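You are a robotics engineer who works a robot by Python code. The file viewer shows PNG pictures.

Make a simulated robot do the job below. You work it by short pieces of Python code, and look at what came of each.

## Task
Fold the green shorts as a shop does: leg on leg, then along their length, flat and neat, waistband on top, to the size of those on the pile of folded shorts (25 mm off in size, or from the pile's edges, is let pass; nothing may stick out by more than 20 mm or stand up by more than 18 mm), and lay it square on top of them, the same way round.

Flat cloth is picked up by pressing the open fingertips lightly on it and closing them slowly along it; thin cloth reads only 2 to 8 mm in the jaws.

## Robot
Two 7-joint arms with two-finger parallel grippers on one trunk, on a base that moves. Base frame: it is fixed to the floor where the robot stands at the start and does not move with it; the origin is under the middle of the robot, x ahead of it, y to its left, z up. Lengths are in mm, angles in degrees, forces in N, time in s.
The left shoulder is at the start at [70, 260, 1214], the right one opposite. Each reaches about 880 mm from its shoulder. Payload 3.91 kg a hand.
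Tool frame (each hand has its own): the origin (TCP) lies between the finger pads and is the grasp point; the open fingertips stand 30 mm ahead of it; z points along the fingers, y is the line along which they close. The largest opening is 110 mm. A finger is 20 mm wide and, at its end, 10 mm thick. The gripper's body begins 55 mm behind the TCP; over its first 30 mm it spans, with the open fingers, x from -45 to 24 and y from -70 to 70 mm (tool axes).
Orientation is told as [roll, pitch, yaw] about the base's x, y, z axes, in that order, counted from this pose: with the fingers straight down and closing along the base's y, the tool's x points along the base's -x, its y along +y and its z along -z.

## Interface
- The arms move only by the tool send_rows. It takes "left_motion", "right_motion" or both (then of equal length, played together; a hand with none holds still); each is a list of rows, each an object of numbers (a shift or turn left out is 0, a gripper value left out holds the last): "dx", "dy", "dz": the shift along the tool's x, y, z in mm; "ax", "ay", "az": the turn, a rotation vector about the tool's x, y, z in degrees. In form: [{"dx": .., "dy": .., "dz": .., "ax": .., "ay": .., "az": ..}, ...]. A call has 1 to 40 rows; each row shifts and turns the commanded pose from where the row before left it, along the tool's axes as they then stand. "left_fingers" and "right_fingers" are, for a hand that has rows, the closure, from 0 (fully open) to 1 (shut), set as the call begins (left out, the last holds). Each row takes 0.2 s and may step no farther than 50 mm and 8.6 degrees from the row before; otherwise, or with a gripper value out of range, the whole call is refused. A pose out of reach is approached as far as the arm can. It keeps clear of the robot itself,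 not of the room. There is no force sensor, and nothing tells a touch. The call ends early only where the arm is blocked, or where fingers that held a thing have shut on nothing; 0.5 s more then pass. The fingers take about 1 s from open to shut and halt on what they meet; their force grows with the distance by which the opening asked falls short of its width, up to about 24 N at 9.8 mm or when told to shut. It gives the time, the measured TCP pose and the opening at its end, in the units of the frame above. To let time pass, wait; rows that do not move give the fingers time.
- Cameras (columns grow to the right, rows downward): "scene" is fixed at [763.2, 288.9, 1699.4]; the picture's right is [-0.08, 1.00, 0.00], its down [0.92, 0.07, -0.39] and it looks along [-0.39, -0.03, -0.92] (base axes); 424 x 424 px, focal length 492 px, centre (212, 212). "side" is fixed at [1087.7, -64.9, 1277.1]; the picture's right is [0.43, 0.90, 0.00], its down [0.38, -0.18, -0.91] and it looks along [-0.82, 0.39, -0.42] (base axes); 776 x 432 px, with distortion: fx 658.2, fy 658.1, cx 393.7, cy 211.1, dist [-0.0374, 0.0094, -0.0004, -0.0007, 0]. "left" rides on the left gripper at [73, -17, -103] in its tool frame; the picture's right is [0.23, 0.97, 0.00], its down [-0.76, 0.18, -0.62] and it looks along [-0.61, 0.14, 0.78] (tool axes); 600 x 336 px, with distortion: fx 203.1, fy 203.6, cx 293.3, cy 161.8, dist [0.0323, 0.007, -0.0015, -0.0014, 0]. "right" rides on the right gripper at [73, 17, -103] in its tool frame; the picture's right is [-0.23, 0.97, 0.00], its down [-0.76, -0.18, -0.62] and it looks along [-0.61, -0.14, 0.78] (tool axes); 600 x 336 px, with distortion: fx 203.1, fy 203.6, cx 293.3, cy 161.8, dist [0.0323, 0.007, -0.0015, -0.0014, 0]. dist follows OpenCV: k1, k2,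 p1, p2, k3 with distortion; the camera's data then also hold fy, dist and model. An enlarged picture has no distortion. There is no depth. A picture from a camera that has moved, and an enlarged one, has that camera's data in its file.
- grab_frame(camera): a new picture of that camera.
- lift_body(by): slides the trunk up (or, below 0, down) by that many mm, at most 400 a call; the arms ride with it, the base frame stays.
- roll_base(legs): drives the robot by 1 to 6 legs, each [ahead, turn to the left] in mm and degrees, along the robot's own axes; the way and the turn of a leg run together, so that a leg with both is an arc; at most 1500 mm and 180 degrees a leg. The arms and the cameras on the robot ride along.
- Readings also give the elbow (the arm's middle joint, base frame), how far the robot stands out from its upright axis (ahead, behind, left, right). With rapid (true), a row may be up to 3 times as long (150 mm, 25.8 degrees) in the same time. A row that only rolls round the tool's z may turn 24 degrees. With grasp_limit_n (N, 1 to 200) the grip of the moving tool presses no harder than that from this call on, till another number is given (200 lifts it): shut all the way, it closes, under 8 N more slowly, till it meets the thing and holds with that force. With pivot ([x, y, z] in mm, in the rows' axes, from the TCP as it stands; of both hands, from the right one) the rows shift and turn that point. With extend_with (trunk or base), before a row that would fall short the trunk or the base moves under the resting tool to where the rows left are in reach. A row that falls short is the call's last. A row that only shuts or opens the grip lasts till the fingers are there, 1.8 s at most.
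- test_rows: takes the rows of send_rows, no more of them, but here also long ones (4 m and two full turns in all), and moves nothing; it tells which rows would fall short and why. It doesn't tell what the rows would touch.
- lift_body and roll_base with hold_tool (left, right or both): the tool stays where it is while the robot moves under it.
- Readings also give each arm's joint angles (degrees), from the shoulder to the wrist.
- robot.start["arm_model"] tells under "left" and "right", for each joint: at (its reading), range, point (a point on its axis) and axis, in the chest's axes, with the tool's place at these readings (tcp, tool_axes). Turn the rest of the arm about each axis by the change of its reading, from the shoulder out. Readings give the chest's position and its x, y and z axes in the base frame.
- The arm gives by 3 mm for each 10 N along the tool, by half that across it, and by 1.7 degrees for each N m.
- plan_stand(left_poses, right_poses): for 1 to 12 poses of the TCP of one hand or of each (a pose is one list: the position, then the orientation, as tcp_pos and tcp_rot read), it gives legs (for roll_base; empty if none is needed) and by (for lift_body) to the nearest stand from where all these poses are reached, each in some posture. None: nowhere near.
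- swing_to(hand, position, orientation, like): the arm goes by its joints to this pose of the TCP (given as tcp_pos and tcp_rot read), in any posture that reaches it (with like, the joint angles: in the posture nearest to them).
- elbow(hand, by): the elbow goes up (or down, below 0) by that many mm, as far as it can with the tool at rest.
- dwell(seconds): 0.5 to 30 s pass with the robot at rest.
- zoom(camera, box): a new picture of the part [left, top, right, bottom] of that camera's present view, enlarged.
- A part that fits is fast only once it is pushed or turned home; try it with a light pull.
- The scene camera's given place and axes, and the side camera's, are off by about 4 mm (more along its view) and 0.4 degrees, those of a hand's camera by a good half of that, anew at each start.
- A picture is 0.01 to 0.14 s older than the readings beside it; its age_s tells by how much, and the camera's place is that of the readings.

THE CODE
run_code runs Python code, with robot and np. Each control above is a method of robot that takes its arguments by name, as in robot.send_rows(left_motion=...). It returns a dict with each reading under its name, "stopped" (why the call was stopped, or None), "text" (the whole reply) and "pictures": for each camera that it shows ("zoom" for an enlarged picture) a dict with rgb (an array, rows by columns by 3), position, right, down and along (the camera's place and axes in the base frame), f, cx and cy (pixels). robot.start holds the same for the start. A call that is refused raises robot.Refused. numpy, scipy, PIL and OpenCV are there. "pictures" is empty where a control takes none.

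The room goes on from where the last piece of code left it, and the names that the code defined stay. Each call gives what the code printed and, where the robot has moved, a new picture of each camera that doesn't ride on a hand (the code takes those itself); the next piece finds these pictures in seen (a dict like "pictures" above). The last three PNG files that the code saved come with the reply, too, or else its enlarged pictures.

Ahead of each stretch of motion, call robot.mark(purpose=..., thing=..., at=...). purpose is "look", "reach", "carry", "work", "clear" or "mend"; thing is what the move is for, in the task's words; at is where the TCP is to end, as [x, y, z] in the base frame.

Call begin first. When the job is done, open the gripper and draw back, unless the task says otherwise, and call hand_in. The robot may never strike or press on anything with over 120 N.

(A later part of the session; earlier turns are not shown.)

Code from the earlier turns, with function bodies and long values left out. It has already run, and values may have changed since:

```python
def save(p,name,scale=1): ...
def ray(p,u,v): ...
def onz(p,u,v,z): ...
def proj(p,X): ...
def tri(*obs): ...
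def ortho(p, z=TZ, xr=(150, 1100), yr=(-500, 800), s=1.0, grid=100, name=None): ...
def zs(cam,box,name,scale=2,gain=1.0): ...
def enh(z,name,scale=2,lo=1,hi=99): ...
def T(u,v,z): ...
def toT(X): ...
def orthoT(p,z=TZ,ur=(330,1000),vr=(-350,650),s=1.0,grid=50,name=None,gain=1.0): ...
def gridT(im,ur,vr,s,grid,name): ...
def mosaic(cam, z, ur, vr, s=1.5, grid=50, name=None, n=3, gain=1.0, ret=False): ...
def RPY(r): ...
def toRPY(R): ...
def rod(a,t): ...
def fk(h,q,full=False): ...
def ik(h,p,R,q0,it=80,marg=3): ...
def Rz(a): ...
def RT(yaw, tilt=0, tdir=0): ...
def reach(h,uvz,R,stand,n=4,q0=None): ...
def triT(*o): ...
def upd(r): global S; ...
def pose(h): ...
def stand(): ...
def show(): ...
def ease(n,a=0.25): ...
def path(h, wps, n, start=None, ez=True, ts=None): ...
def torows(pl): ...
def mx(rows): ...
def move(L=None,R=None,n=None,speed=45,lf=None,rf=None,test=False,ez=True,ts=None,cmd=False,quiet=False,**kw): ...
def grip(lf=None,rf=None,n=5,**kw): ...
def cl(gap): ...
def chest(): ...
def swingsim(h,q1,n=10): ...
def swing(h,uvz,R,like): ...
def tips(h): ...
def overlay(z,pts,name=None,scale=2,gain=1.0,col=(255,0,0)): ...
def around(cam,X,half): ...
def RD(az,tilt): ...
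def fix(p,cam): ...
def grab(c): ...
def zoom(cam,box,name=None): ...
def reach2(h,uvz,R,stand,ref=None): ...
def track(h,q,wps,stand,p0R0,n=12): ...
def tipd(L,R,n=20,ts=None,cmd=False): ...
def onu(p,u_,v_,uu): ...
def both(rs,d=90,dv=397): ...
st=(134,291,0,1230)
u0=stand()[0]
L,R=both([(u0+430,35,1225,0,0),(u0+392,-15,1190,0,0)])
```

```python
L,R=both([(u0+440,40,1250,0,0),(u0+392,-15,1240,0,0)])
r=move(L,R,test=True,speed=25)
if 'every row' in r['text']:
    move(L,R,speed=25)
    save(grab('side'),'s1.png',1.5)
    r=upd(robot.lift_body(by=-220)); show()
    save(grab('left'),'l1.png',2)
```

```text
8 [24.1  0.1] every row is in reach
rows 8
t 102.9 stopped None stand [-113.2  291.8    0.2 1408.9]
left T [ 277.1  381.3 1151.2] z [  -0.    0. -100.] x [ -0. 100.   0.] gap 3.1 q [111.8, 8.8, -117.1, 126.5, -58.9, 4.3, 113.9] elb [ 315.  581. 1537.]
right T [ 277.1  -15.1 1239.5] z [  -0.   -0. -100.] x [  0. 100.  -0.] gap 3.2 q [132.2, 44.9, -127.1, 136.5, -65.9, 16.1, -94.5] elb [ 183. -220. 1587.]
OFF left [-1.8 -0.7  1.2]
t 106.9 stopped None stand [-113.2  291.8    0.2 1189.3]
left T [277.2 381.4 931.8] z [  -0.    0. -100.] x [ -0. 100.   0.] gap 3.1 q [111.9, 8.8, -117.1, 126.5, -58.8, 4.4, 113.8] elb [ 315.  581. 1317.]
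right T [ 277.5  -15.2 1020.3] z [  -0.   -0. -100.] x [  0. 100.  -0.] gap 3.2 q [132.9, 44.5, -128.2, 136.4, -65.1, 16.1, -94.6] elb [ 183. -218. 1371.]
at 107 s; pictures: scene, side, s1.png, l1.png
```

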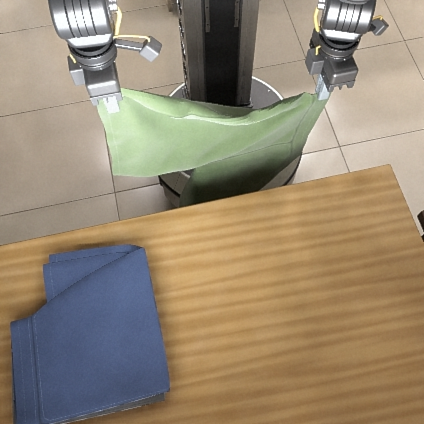

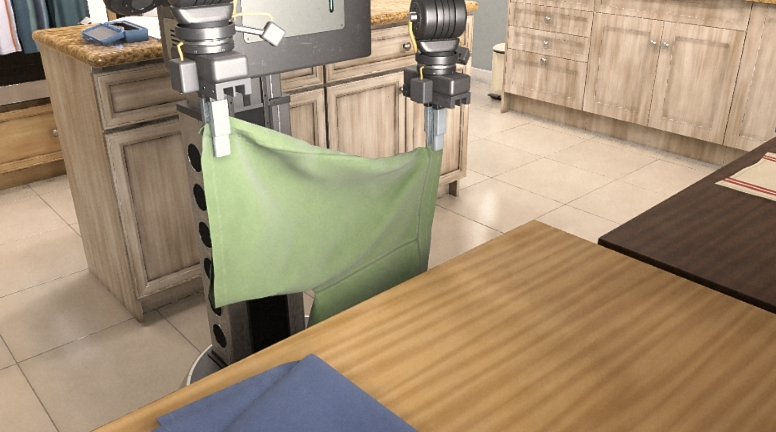

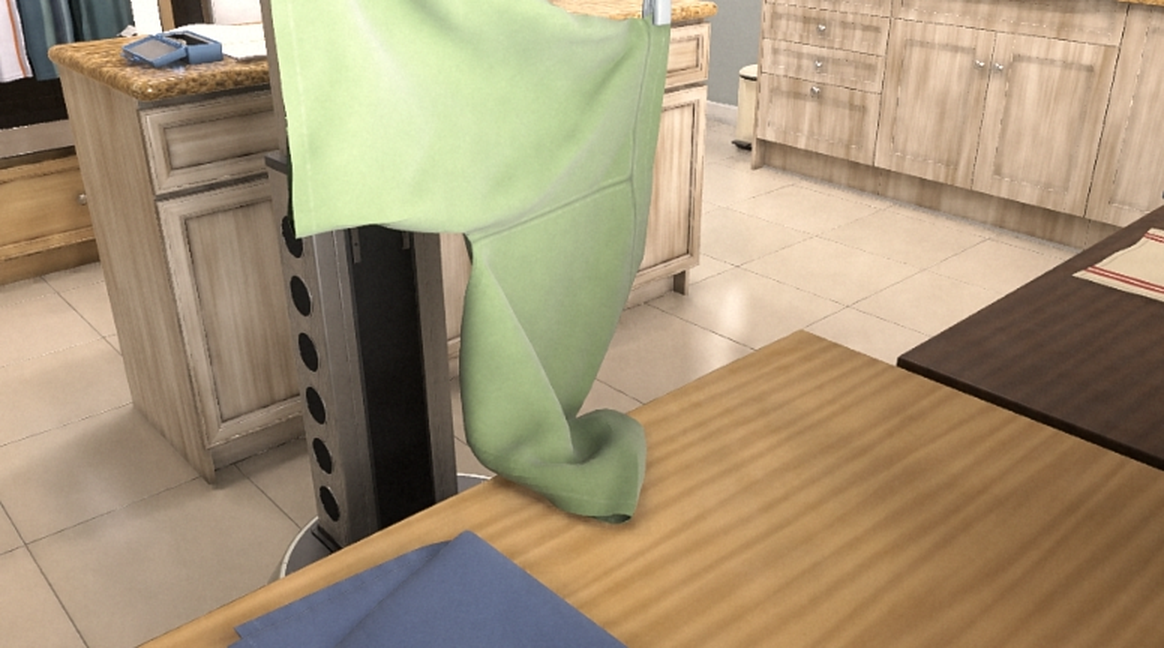

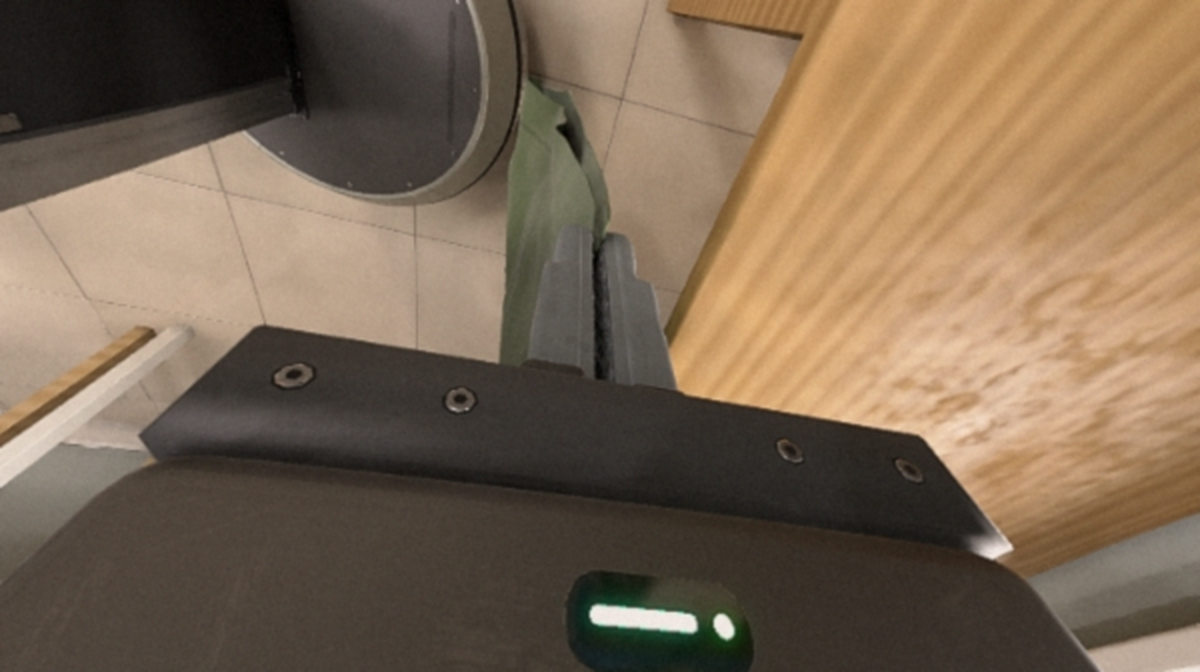

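```python
L,R=both([(400,-12,1055,3,5),(500,10,1045,23,15),(590,40,1000,45,28)],90,406)
print(tipd(L,R)); r=move(L,R,test=True,speed=25)
if 'every row' in r['text']:
    robot.mark(purpose='work',thing='green shorts: draw them over the edge to lay the lower leg flat',at=list(T(915,112,885)))
    move(L,R,speed=25)
    save(grab('left'),'l1.png',2); A1=zs('side',[250,130,650,400],'z1.png',1.6,1.1)
```

```text
[406. 407. 408. 409. 410. 411. 412. 413. 413. 413. 413. 413. 413. 413. 414. 414. 414. 415. 415. 416. 416.]
17 [24.   3.3] every row is in reach
rows 17
t 114.4 stopped None stand [-113.2  291.8    0.2 1189.3]
left T [526.9 445.1 935.8] z [ 47.  -0. -88.] x [  0. 100.  -0.] gap 3.1 q [107.9, 16.3, -124.7, 95.2, -53.0, -12.6, 77.5] elb [ 316.  632. 1286.]
right T [ 589.6   40.4 1000.6] z [ 47.   0. -88.] x [  0. 100.   0.] gap 3.2 q [112.3, 24.5, -125.0, 82.7, -52.4, -0.5, -120.4] elb [ 294. -104. 1308.]
at 115 s; pictures: scene, side, l1.png, z1.png
```

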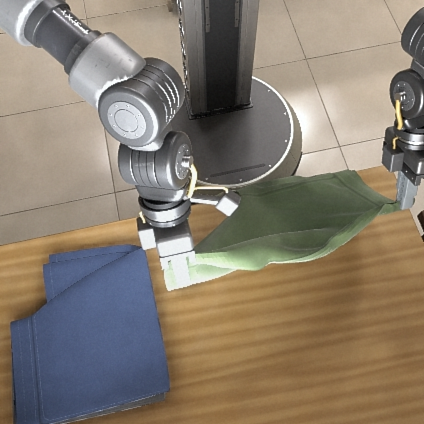

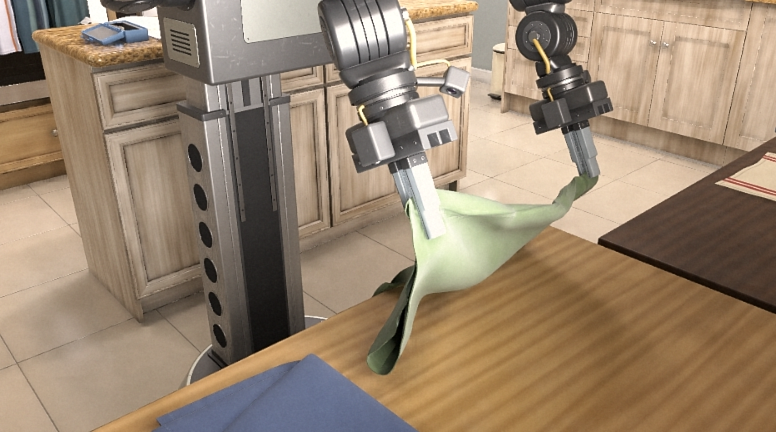

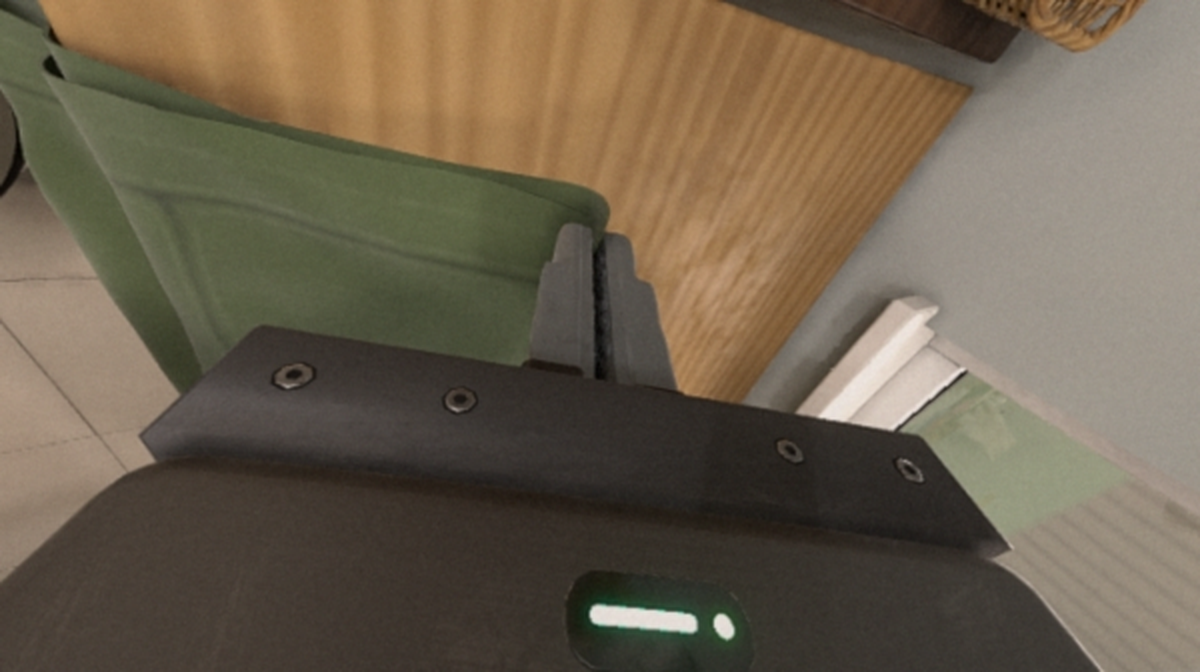

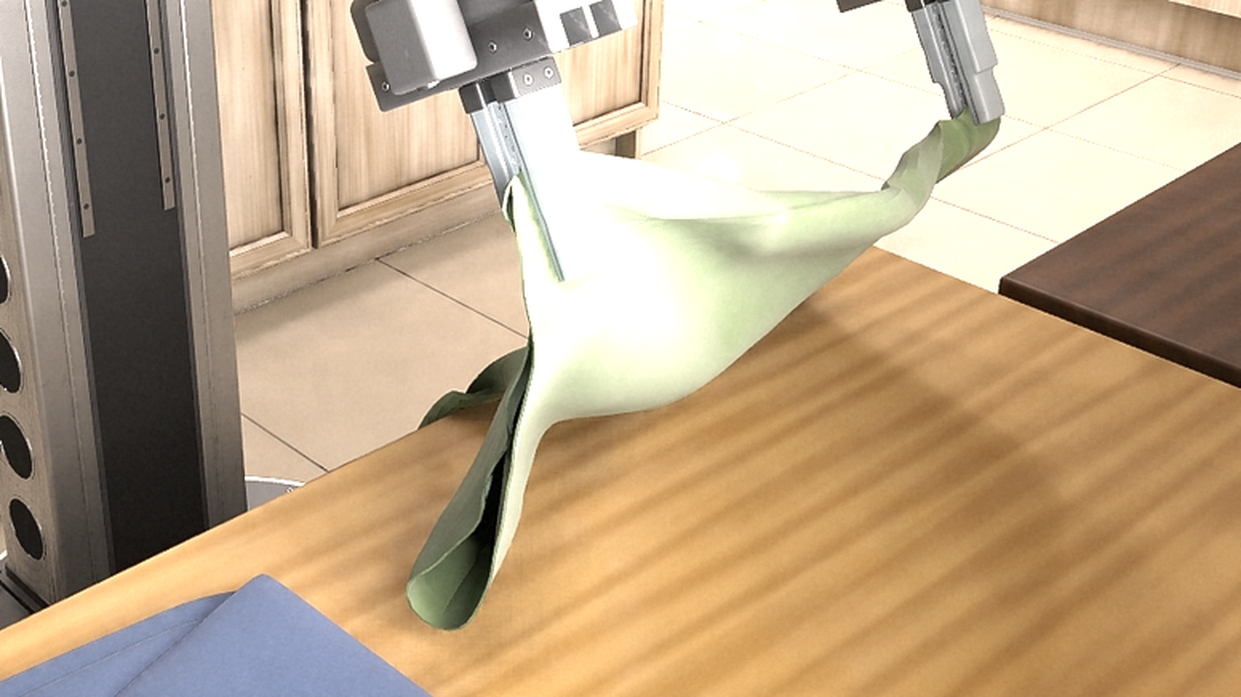

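```python
L,R=both([(695,70,950,62,40)],90,406)
r=move(L,R,test=True,speed=22)
if 'every row' in r['text']:
    move(L,R,speed=22)
    save(grab('scene'),'s1.png',2)
    r=upd(robot.roll_base(legs=[[250,0]],hold_tool='both')); show()
    L,R=both([(800,92,915,73,42),(915,112,880,80,45)],90,406)
    r=move(L,R,test=True,speed=22)
```

```text
7 [20.3  2.1] every row is in reach
rows 7
t 120.4 stopped None stand [-113.2  291.8    0.2 1189.7]
left T [615.8 476.2 907.7] z [ 65.  -0. -76.] x [  0. 100.   0.] gap 3.1 q [99.2, 17.9, -125.0, 80.2, -41.2, -22.2, 61.6] elb [ 324.  643. 1231.]
right T [695.1  70.3 950.4] z [ 64.   0. -76.] x [ -0. 100.   0.] gap 3.2 q [98.3, 14.8, -122.7, 56.7, -40.2, -6.4, -131.6] elb [ 330.  -42. 1227.]
t 127.1 stopped None stand [ 136.3  287.2   -0.2 1189. ]
left T [615.9 474.5 907.7] z [ 65.  -0. -76.] x [  1. 100.   0.] gap 3.1 q [105.3, 11.7, -131.3, 136.4, -75.7, -50.0, 127.3] elb [ 577.  603. 1268.]
right T [695.3  68.8 950.6] z [ 65.   0. -76.] x [  0. 100.   0.] gap 3.2 q [108.7, 29.7, -123.0, 123.9, -61.4, -39.2, -90.4] elb [ 537. -136. 1283.]
13 [21.5  0.5] every row is in reach
at 127 s; pictures: scene, side, s1.png
```

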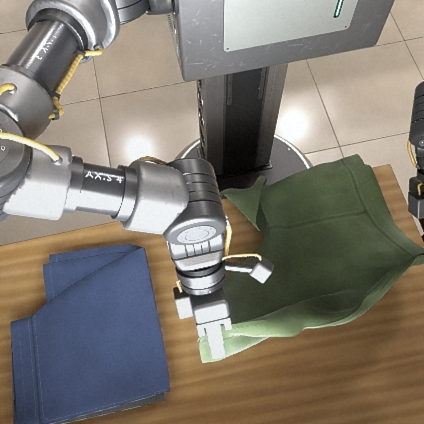

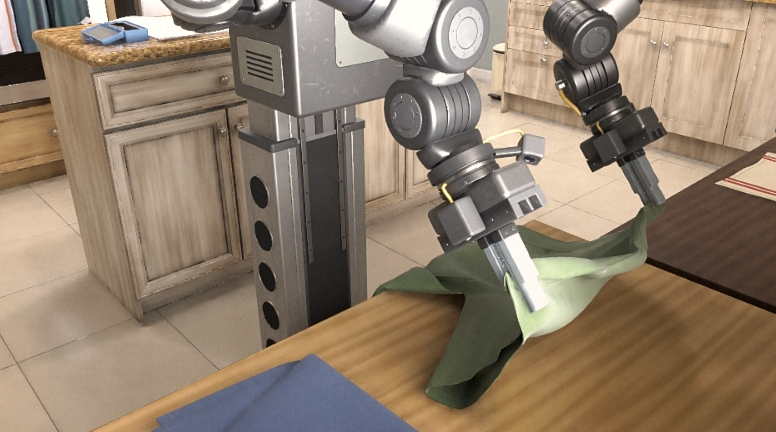

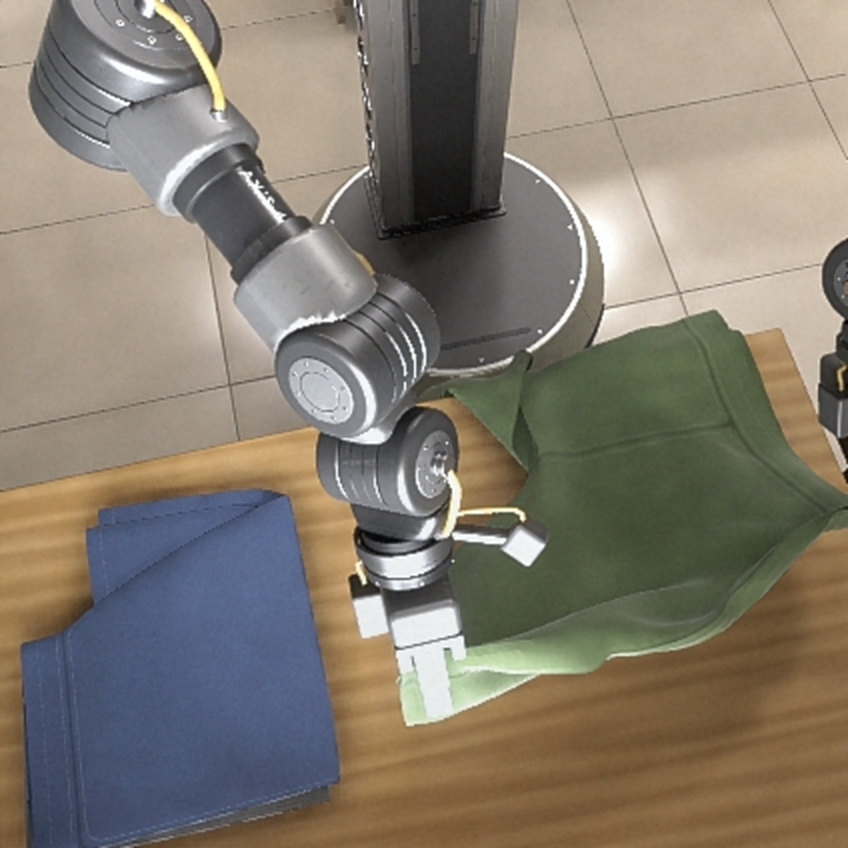

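```python
A2=zoom('scene',[205,150,315,260]); enh(A2,'z2.png',2); A1=zoom('side',[350,220,530,330]); enh(A1,'z1.png',1.6)
mosaic('scene',762,(330,800),(-50,620),1.6,50,'o1.png',2,1.3)
```

```text
at 127 s; pictures: z2.png, z1.png, o1.png
```

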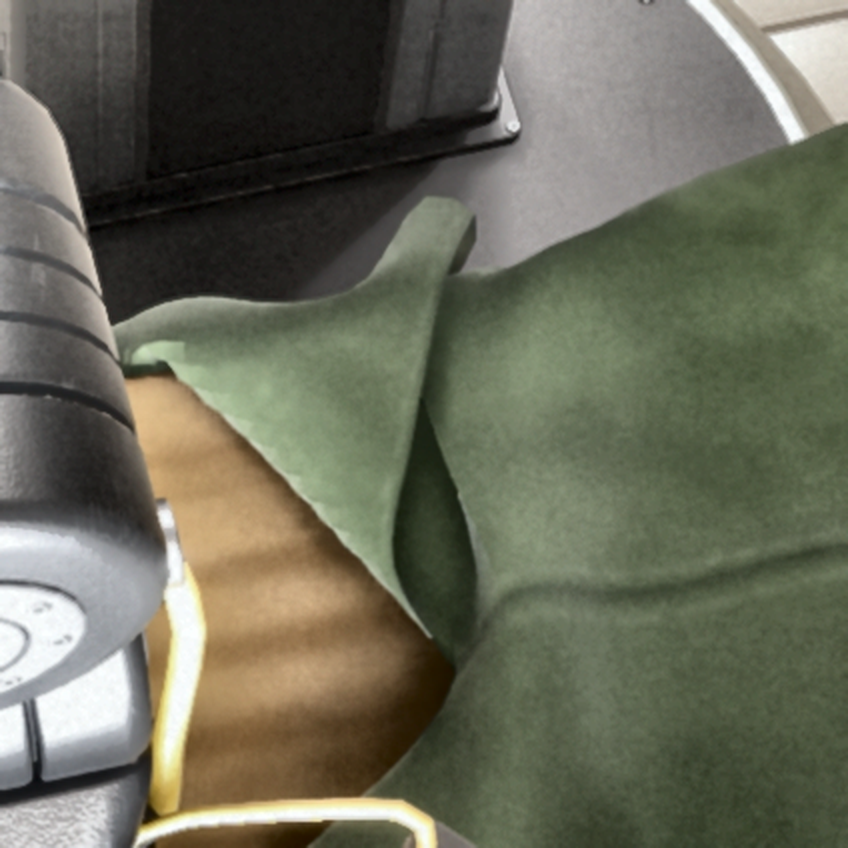

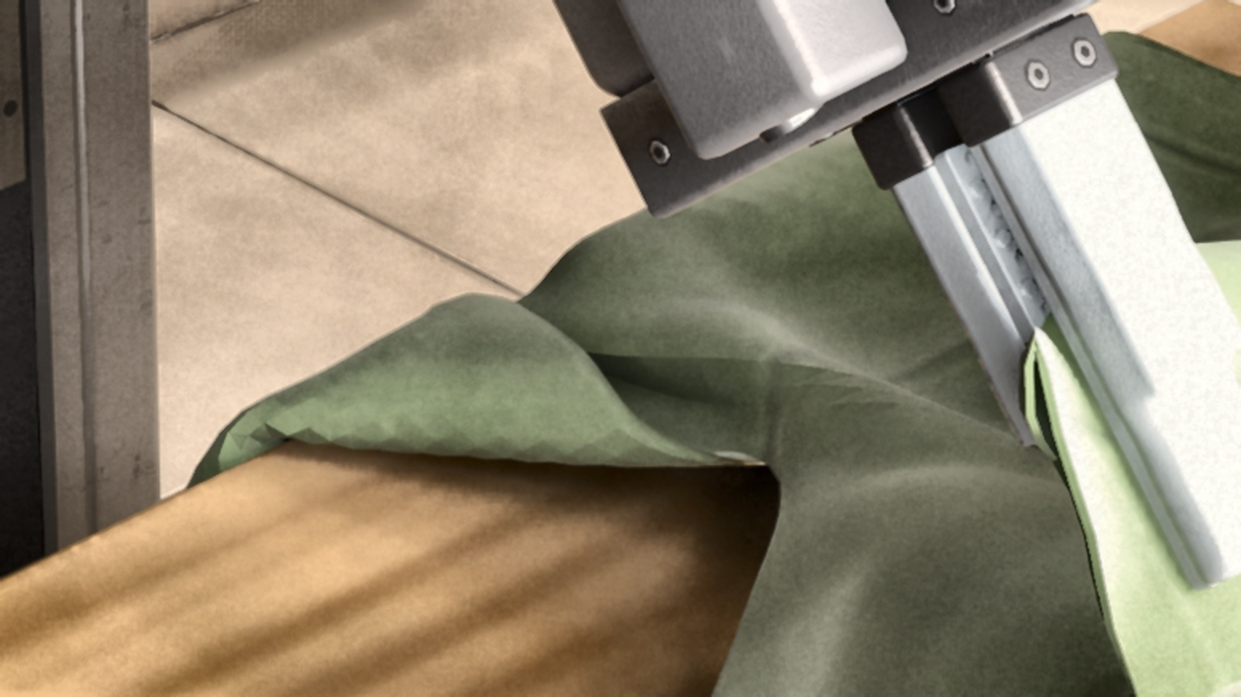

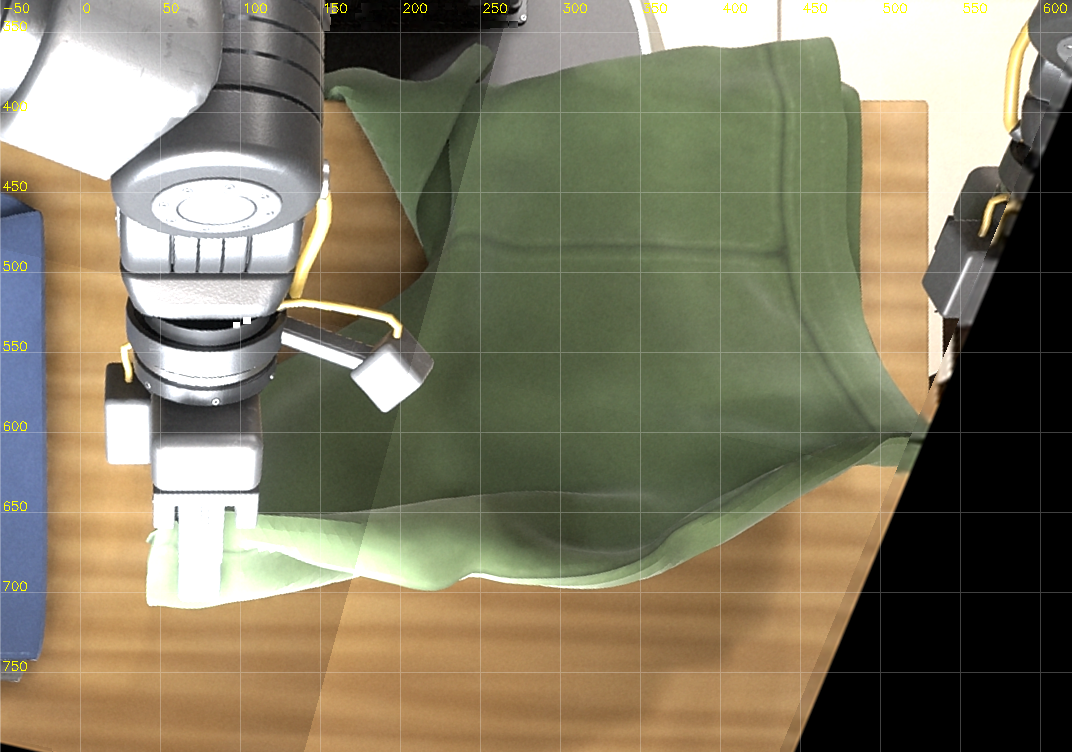

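```python
L,R=both([(800,85,905,74,42),(905,112,865,84,45)],90,406)
move(L,R,speed=22)
mosaic('scene',762,(330,950),(-50,620),1.5,50,'o1.png',2,1.3); save(grab('left'),'l1.png',2); save(grab('right'),'r1.png',2)
```

```text
rows 13
t 130.2 stopped None stand [ 136.3  287.2   -0.2 1188.6]
left T [815.2 517.5 856.6] z [ 71.  -0. -71.] x [  0. 100.  -1.] gap 3.1 q [91.8, 29.3, -122.2, 93.6, -34.6, -39.5, 55.1] elb [ 552.  711. 1183.]
right T [904.4 111.9 865.3] z [ 70.   0. -71.] x [  0. 100.   0.] gap 3.2 q [90.5, 14.8, -122.3, 67.5, -34.2, -24.7, -127.1] elb [ 580.  -43. 1176.]
at 131 s; pictures: scene, side, o1.png, l1.png, r1.png
```

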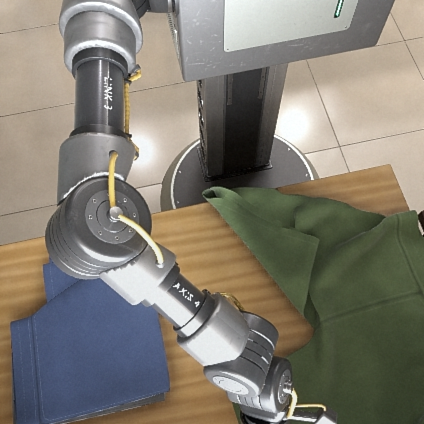

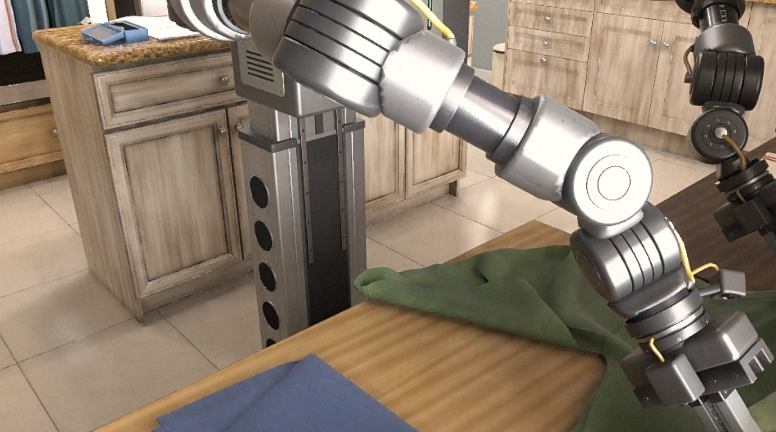

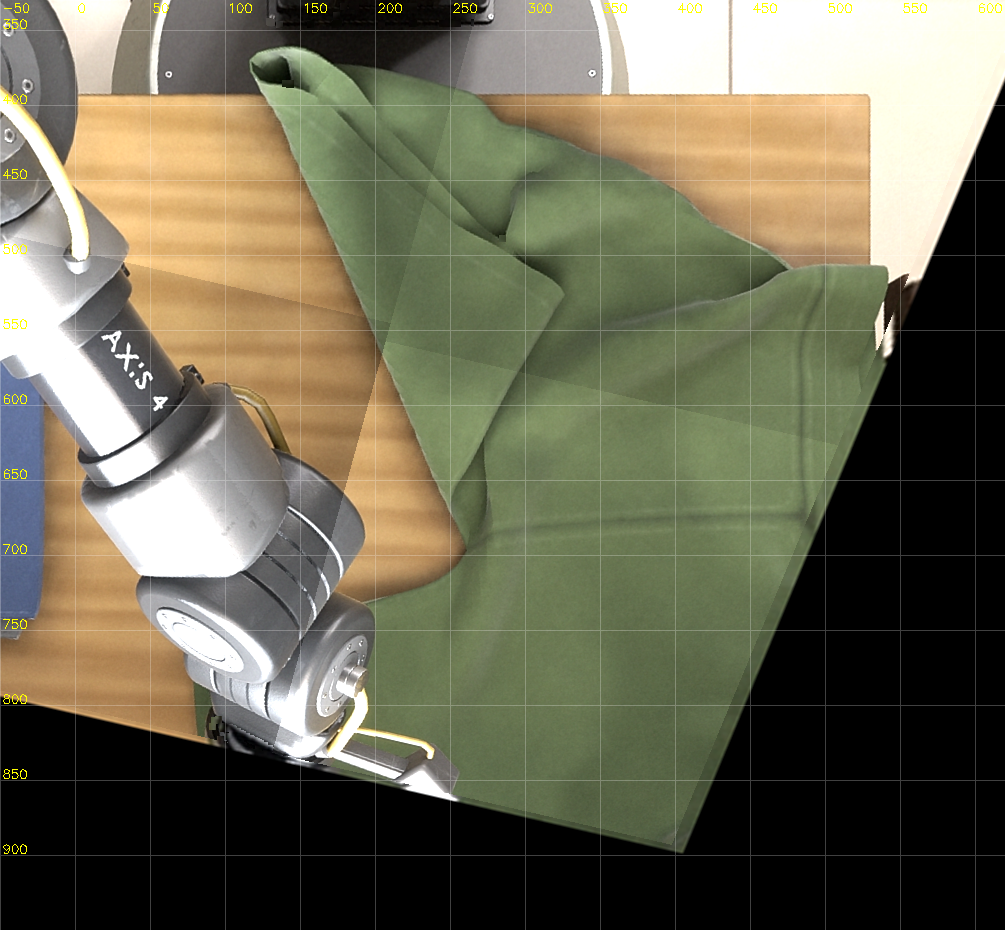

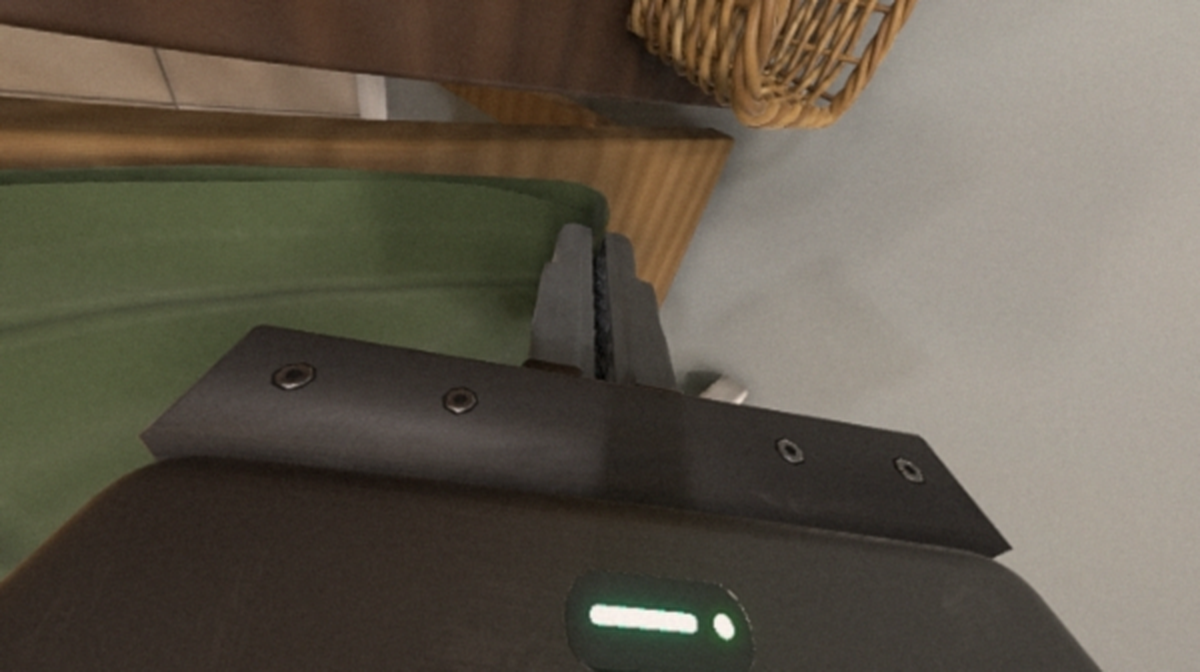

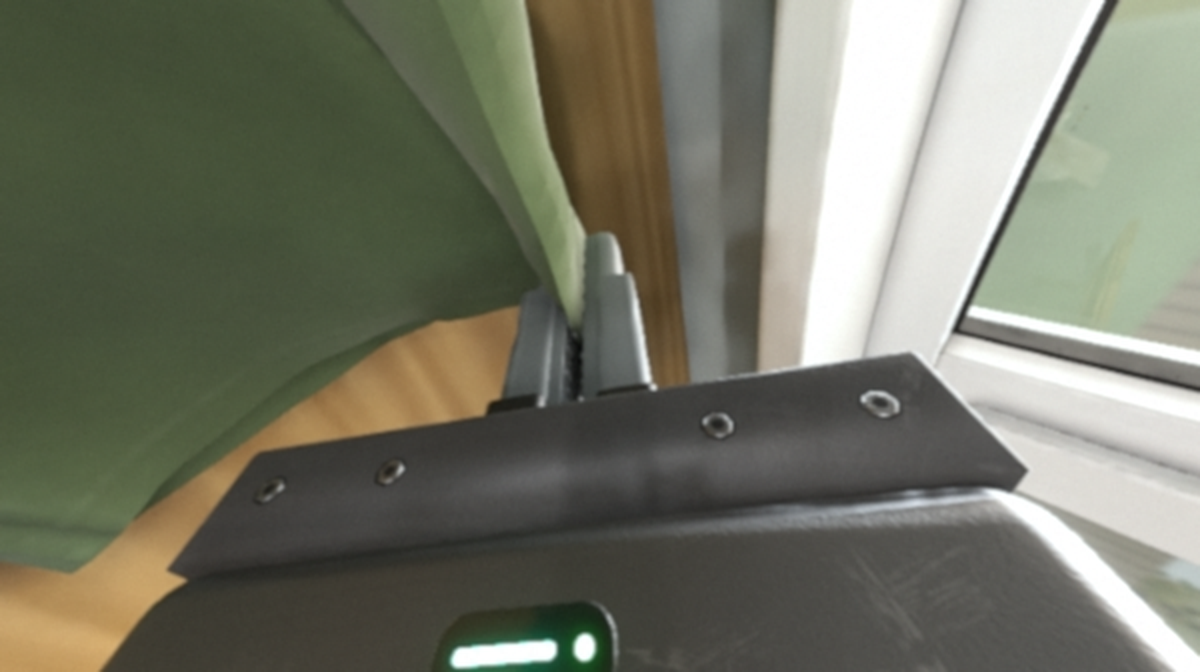

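```python
robot.mark(purpose='mend',thing='green shorts: set the upper leg down to free the right hand',at=list(T(914,110,797)))
Rw=[((914,110,797),RT(-90,42,0))]; Lw=[((824,516,820),RT(-90,42,0))]
r=move(Lw,Rw,test=True,n=5)
if 'every row' in r['text']:
    move(Lw,Rw,n=5)
    grip(rf=cl(36),n=2)
    Rw=[((918,108,860),RT(-90,42,0)),((820,120,950),RT(-90,30,0)),((600,170,960),RT(-110,8,0))]
    r=move(None,Rw,test=True)
    save(grab('right'),'r1.png',2)
```

```text
5 [16.2  0.7] every row is in reach
rows 5
t 132.0 stopped None stand [ 136.3  287.2   -0.2 1189.3]
left T [823.9 516.7 819.8] z [ 67.   0. -74.] x [  0. 100.   1.] gap 3.1 q [88.4, 26.4, -123.7, 86.7, -32.1, -35.8, 53.2] elb [ 559.  694. 1163.]
right T [914.6 110.3 796. ] z [ 68.   0. -74.] x [ -0. 100.  -0.] gap 3.2 q [82.4, 10.3, -124.6, 53.6, -28.3, -18.8, -131.7] elb [ 579.  -14. 1122.]
13 [44.9  5. ] every row is in reach
at 133 s; pictures: scene, side, r1.png
```

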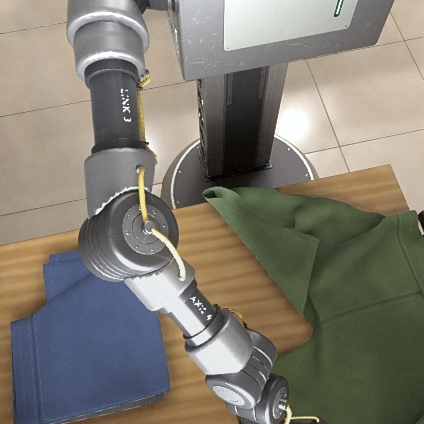

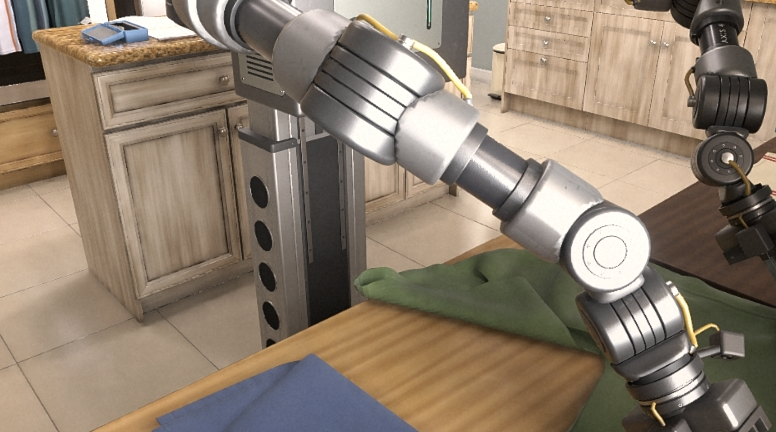

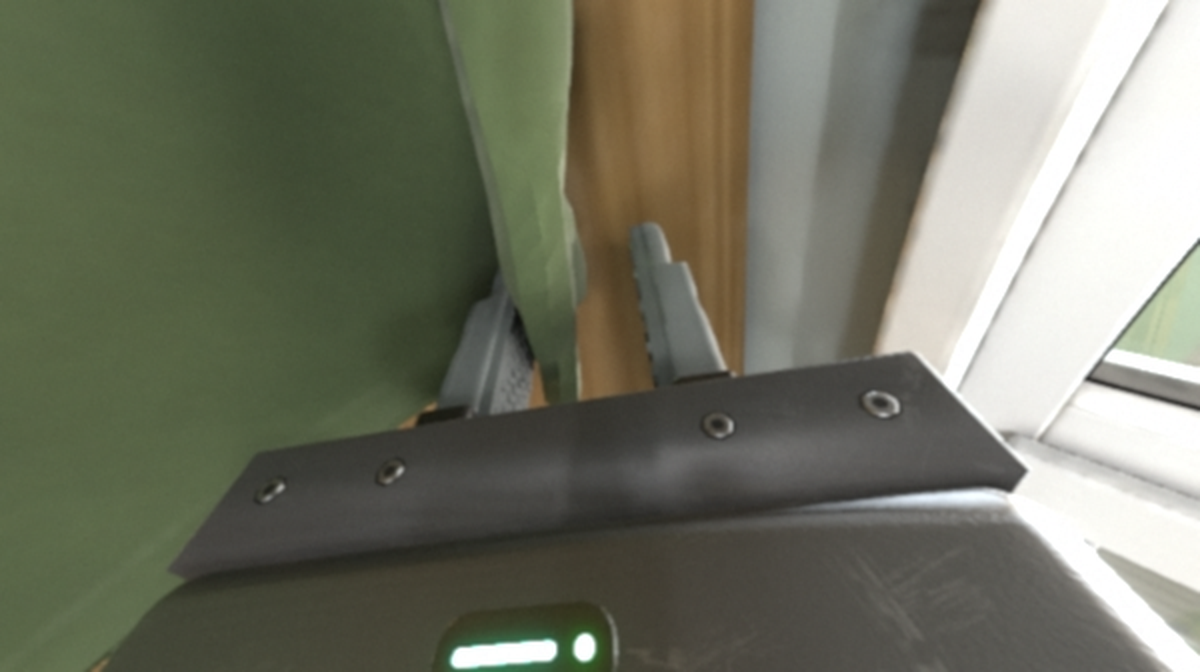

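```python
FL0,FLZ=mosaic('scene',772,(330,750),(50,560),2.0,50,'o1.png',2,1.4,True)
robot.mark(purpose='mend',thing='folded-over hem corner of the lower leg',at=list(T(530,315,795)))
Rw=[((920,106,865),RT(-90,42,0)),((800,150,940),RT(-110,25,0)),((535,300,890),RT(-155,0,0))]
r=move(None,Rw,test=True)
if 'every row' in r['text']:
    move(None,Rw,rf=cl(50))
    R4=grab('right'); save(R4,'r1.png',2); A1=zs('side',[340,200,700,400],'z1.png',1.7,1.5)
```

```text
17 [43.7  6.3] every row is in reach
rows 17
t 136.9 stopped None stand [ 136.3  287.2   -0.2 1189.1]
left T [823.9 516.8 819.9] z [ 67.   0. -74.] x [  0. 100.   1.] gap 3.1 q [88.5, 26.4, -123.7, 86.7, -32.1, -35.7, 53.2] elb [ 559.  694. 1163.]
right T [534.5 300.2 888.6] z [  -1.   -1. -100.] x [90. 43. -2.] gap 50.6 q [97.8, -3.9, -107.1, 108.0, -71.0, 2.9, -4.2] elb [ 582.   84. 1231.]
at 137 s; pictures: scene, side, o1.png, r1.png, z1.png
```

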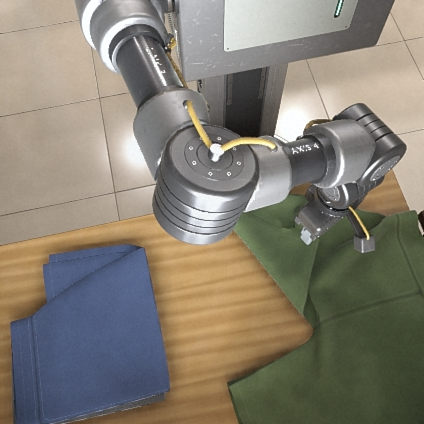

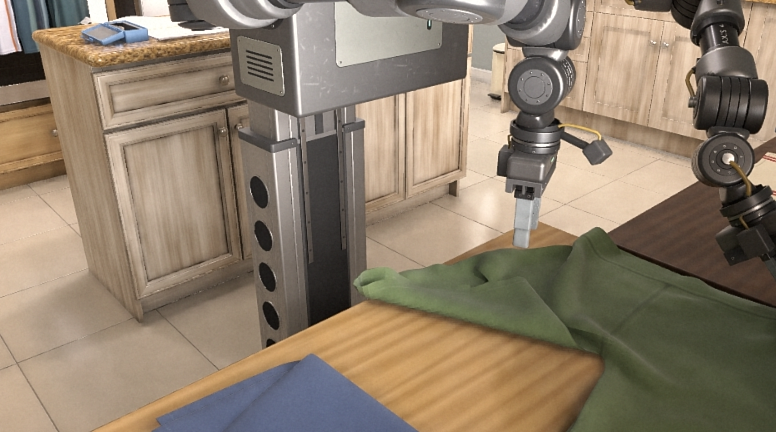

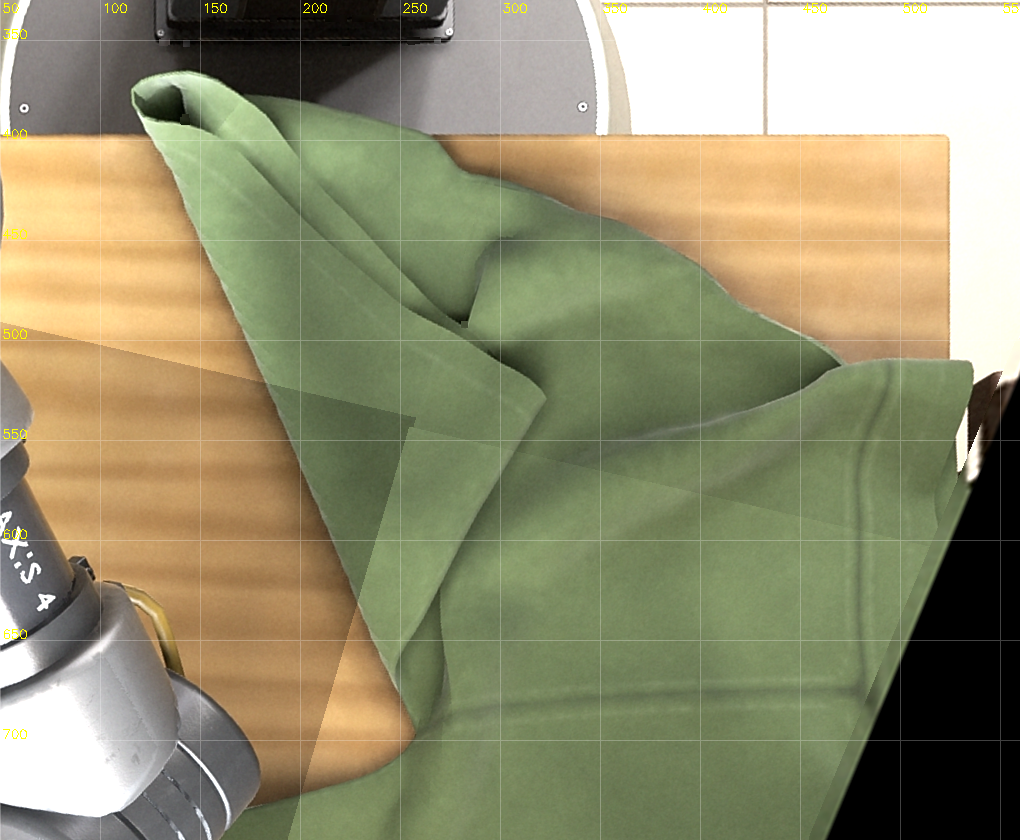

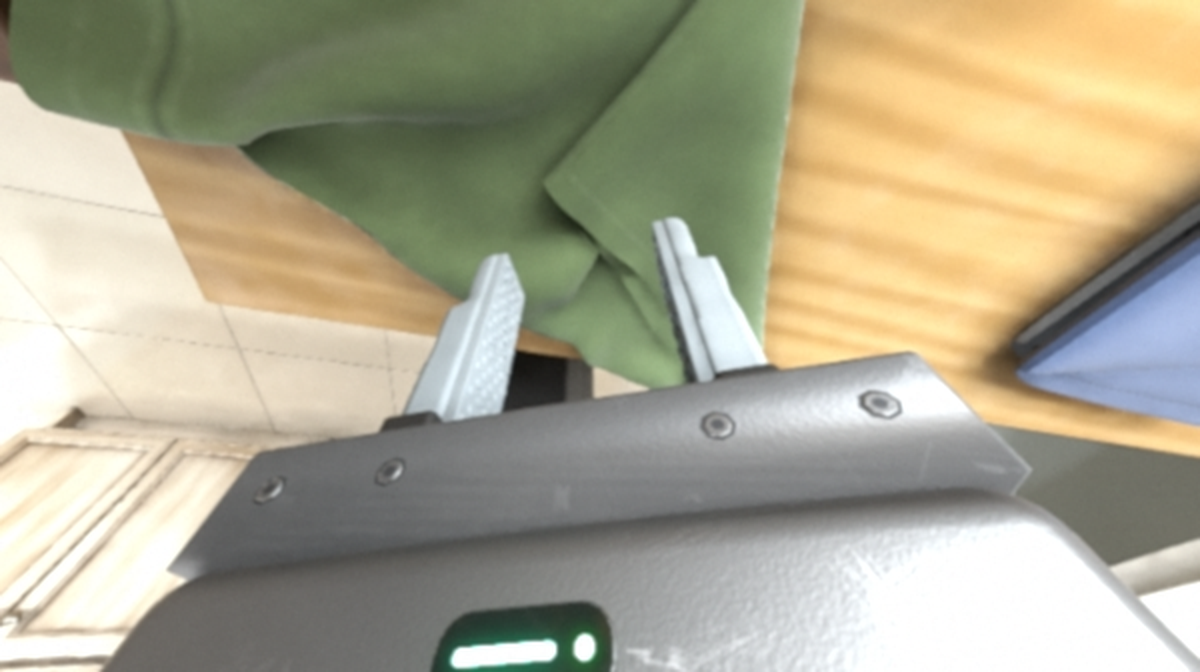

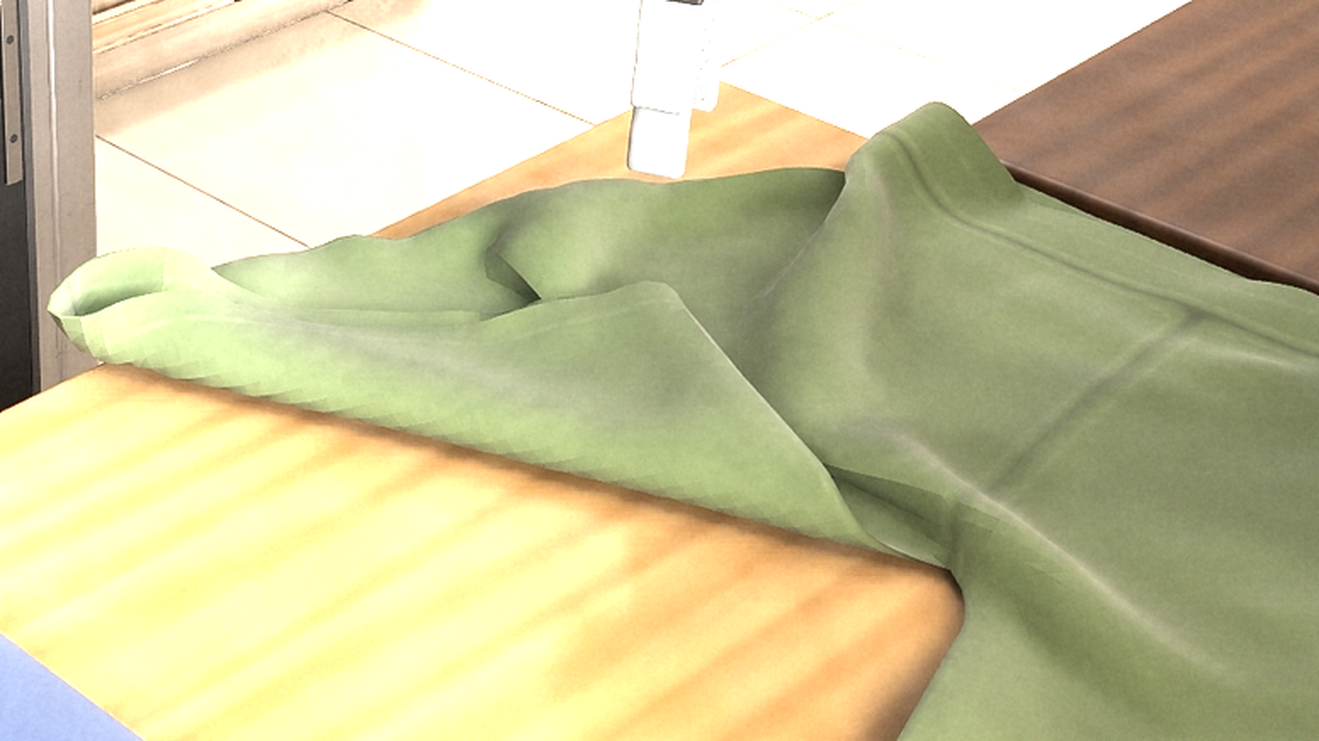

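```python
sc=grab('scene')
def sobs(u,v,z): 
    a=proj(sc,T(u,v,z))[0]; return (sc,a[0],a[1])
print('I2',triT((A1,668/1.7,288/1.7),(R4,543/2,182/2)),triT((A1,668/1.7,288/1.7),sobs(529,322,772)),triT((R4,543/2,182/2),sobs(529,322,772)))
print('kink',triT((A1,540/1.7,298/1.7),(R4,598/2,256/2)),triT((A1,540/1.7,298/1.7),sobs(492,284,772)))
print('W2',triT((A1,945/1.7,103/1.7),sobs(512,535,772)),'crotch',triT((A1,952/1.7,570/1.7),sobs(697,257,772)),'seam/band',triT((A1,1200/1.7,315/1.7),sobs(675,480,772)))
ZR5=zoom('right',[220,40,360,130]); enh(ZR5,'z2.png',2)
C4=around('scene',tips('right').mean(0),36); C5=around('side',tips('right').mean(0),36)
overlay(C4,tips('right'),'z1.png',2,0.8); overlay(C5,tips('right'),'z3.png',1.5,0.8);
```

```text
I2 (array([526.6, 320.9, 775.2]), [0.0, 0.0]) (array([529. , 320. , 776.2]), [1.5, 1.5]) (array([529.6, 320.5, 779.1]), [1.5, 1.5])
kink (array([489.2, 282.4, 771.2]), [1.8, 1.8]) (array([490.5, 284.4, 769.3]), [0.7, 0.7])
W2 (array([522. , 527.7, 789.4]), [4.8, 4.8]) crotch (array([695.7, 260.2, 759.1]), [0.3, 0.3]) seam/band (array([674.3, 486.5, 759.5]), [1.3, 1.3])
at 137 s; pictures: z2.png, z1.png, z3.png
```

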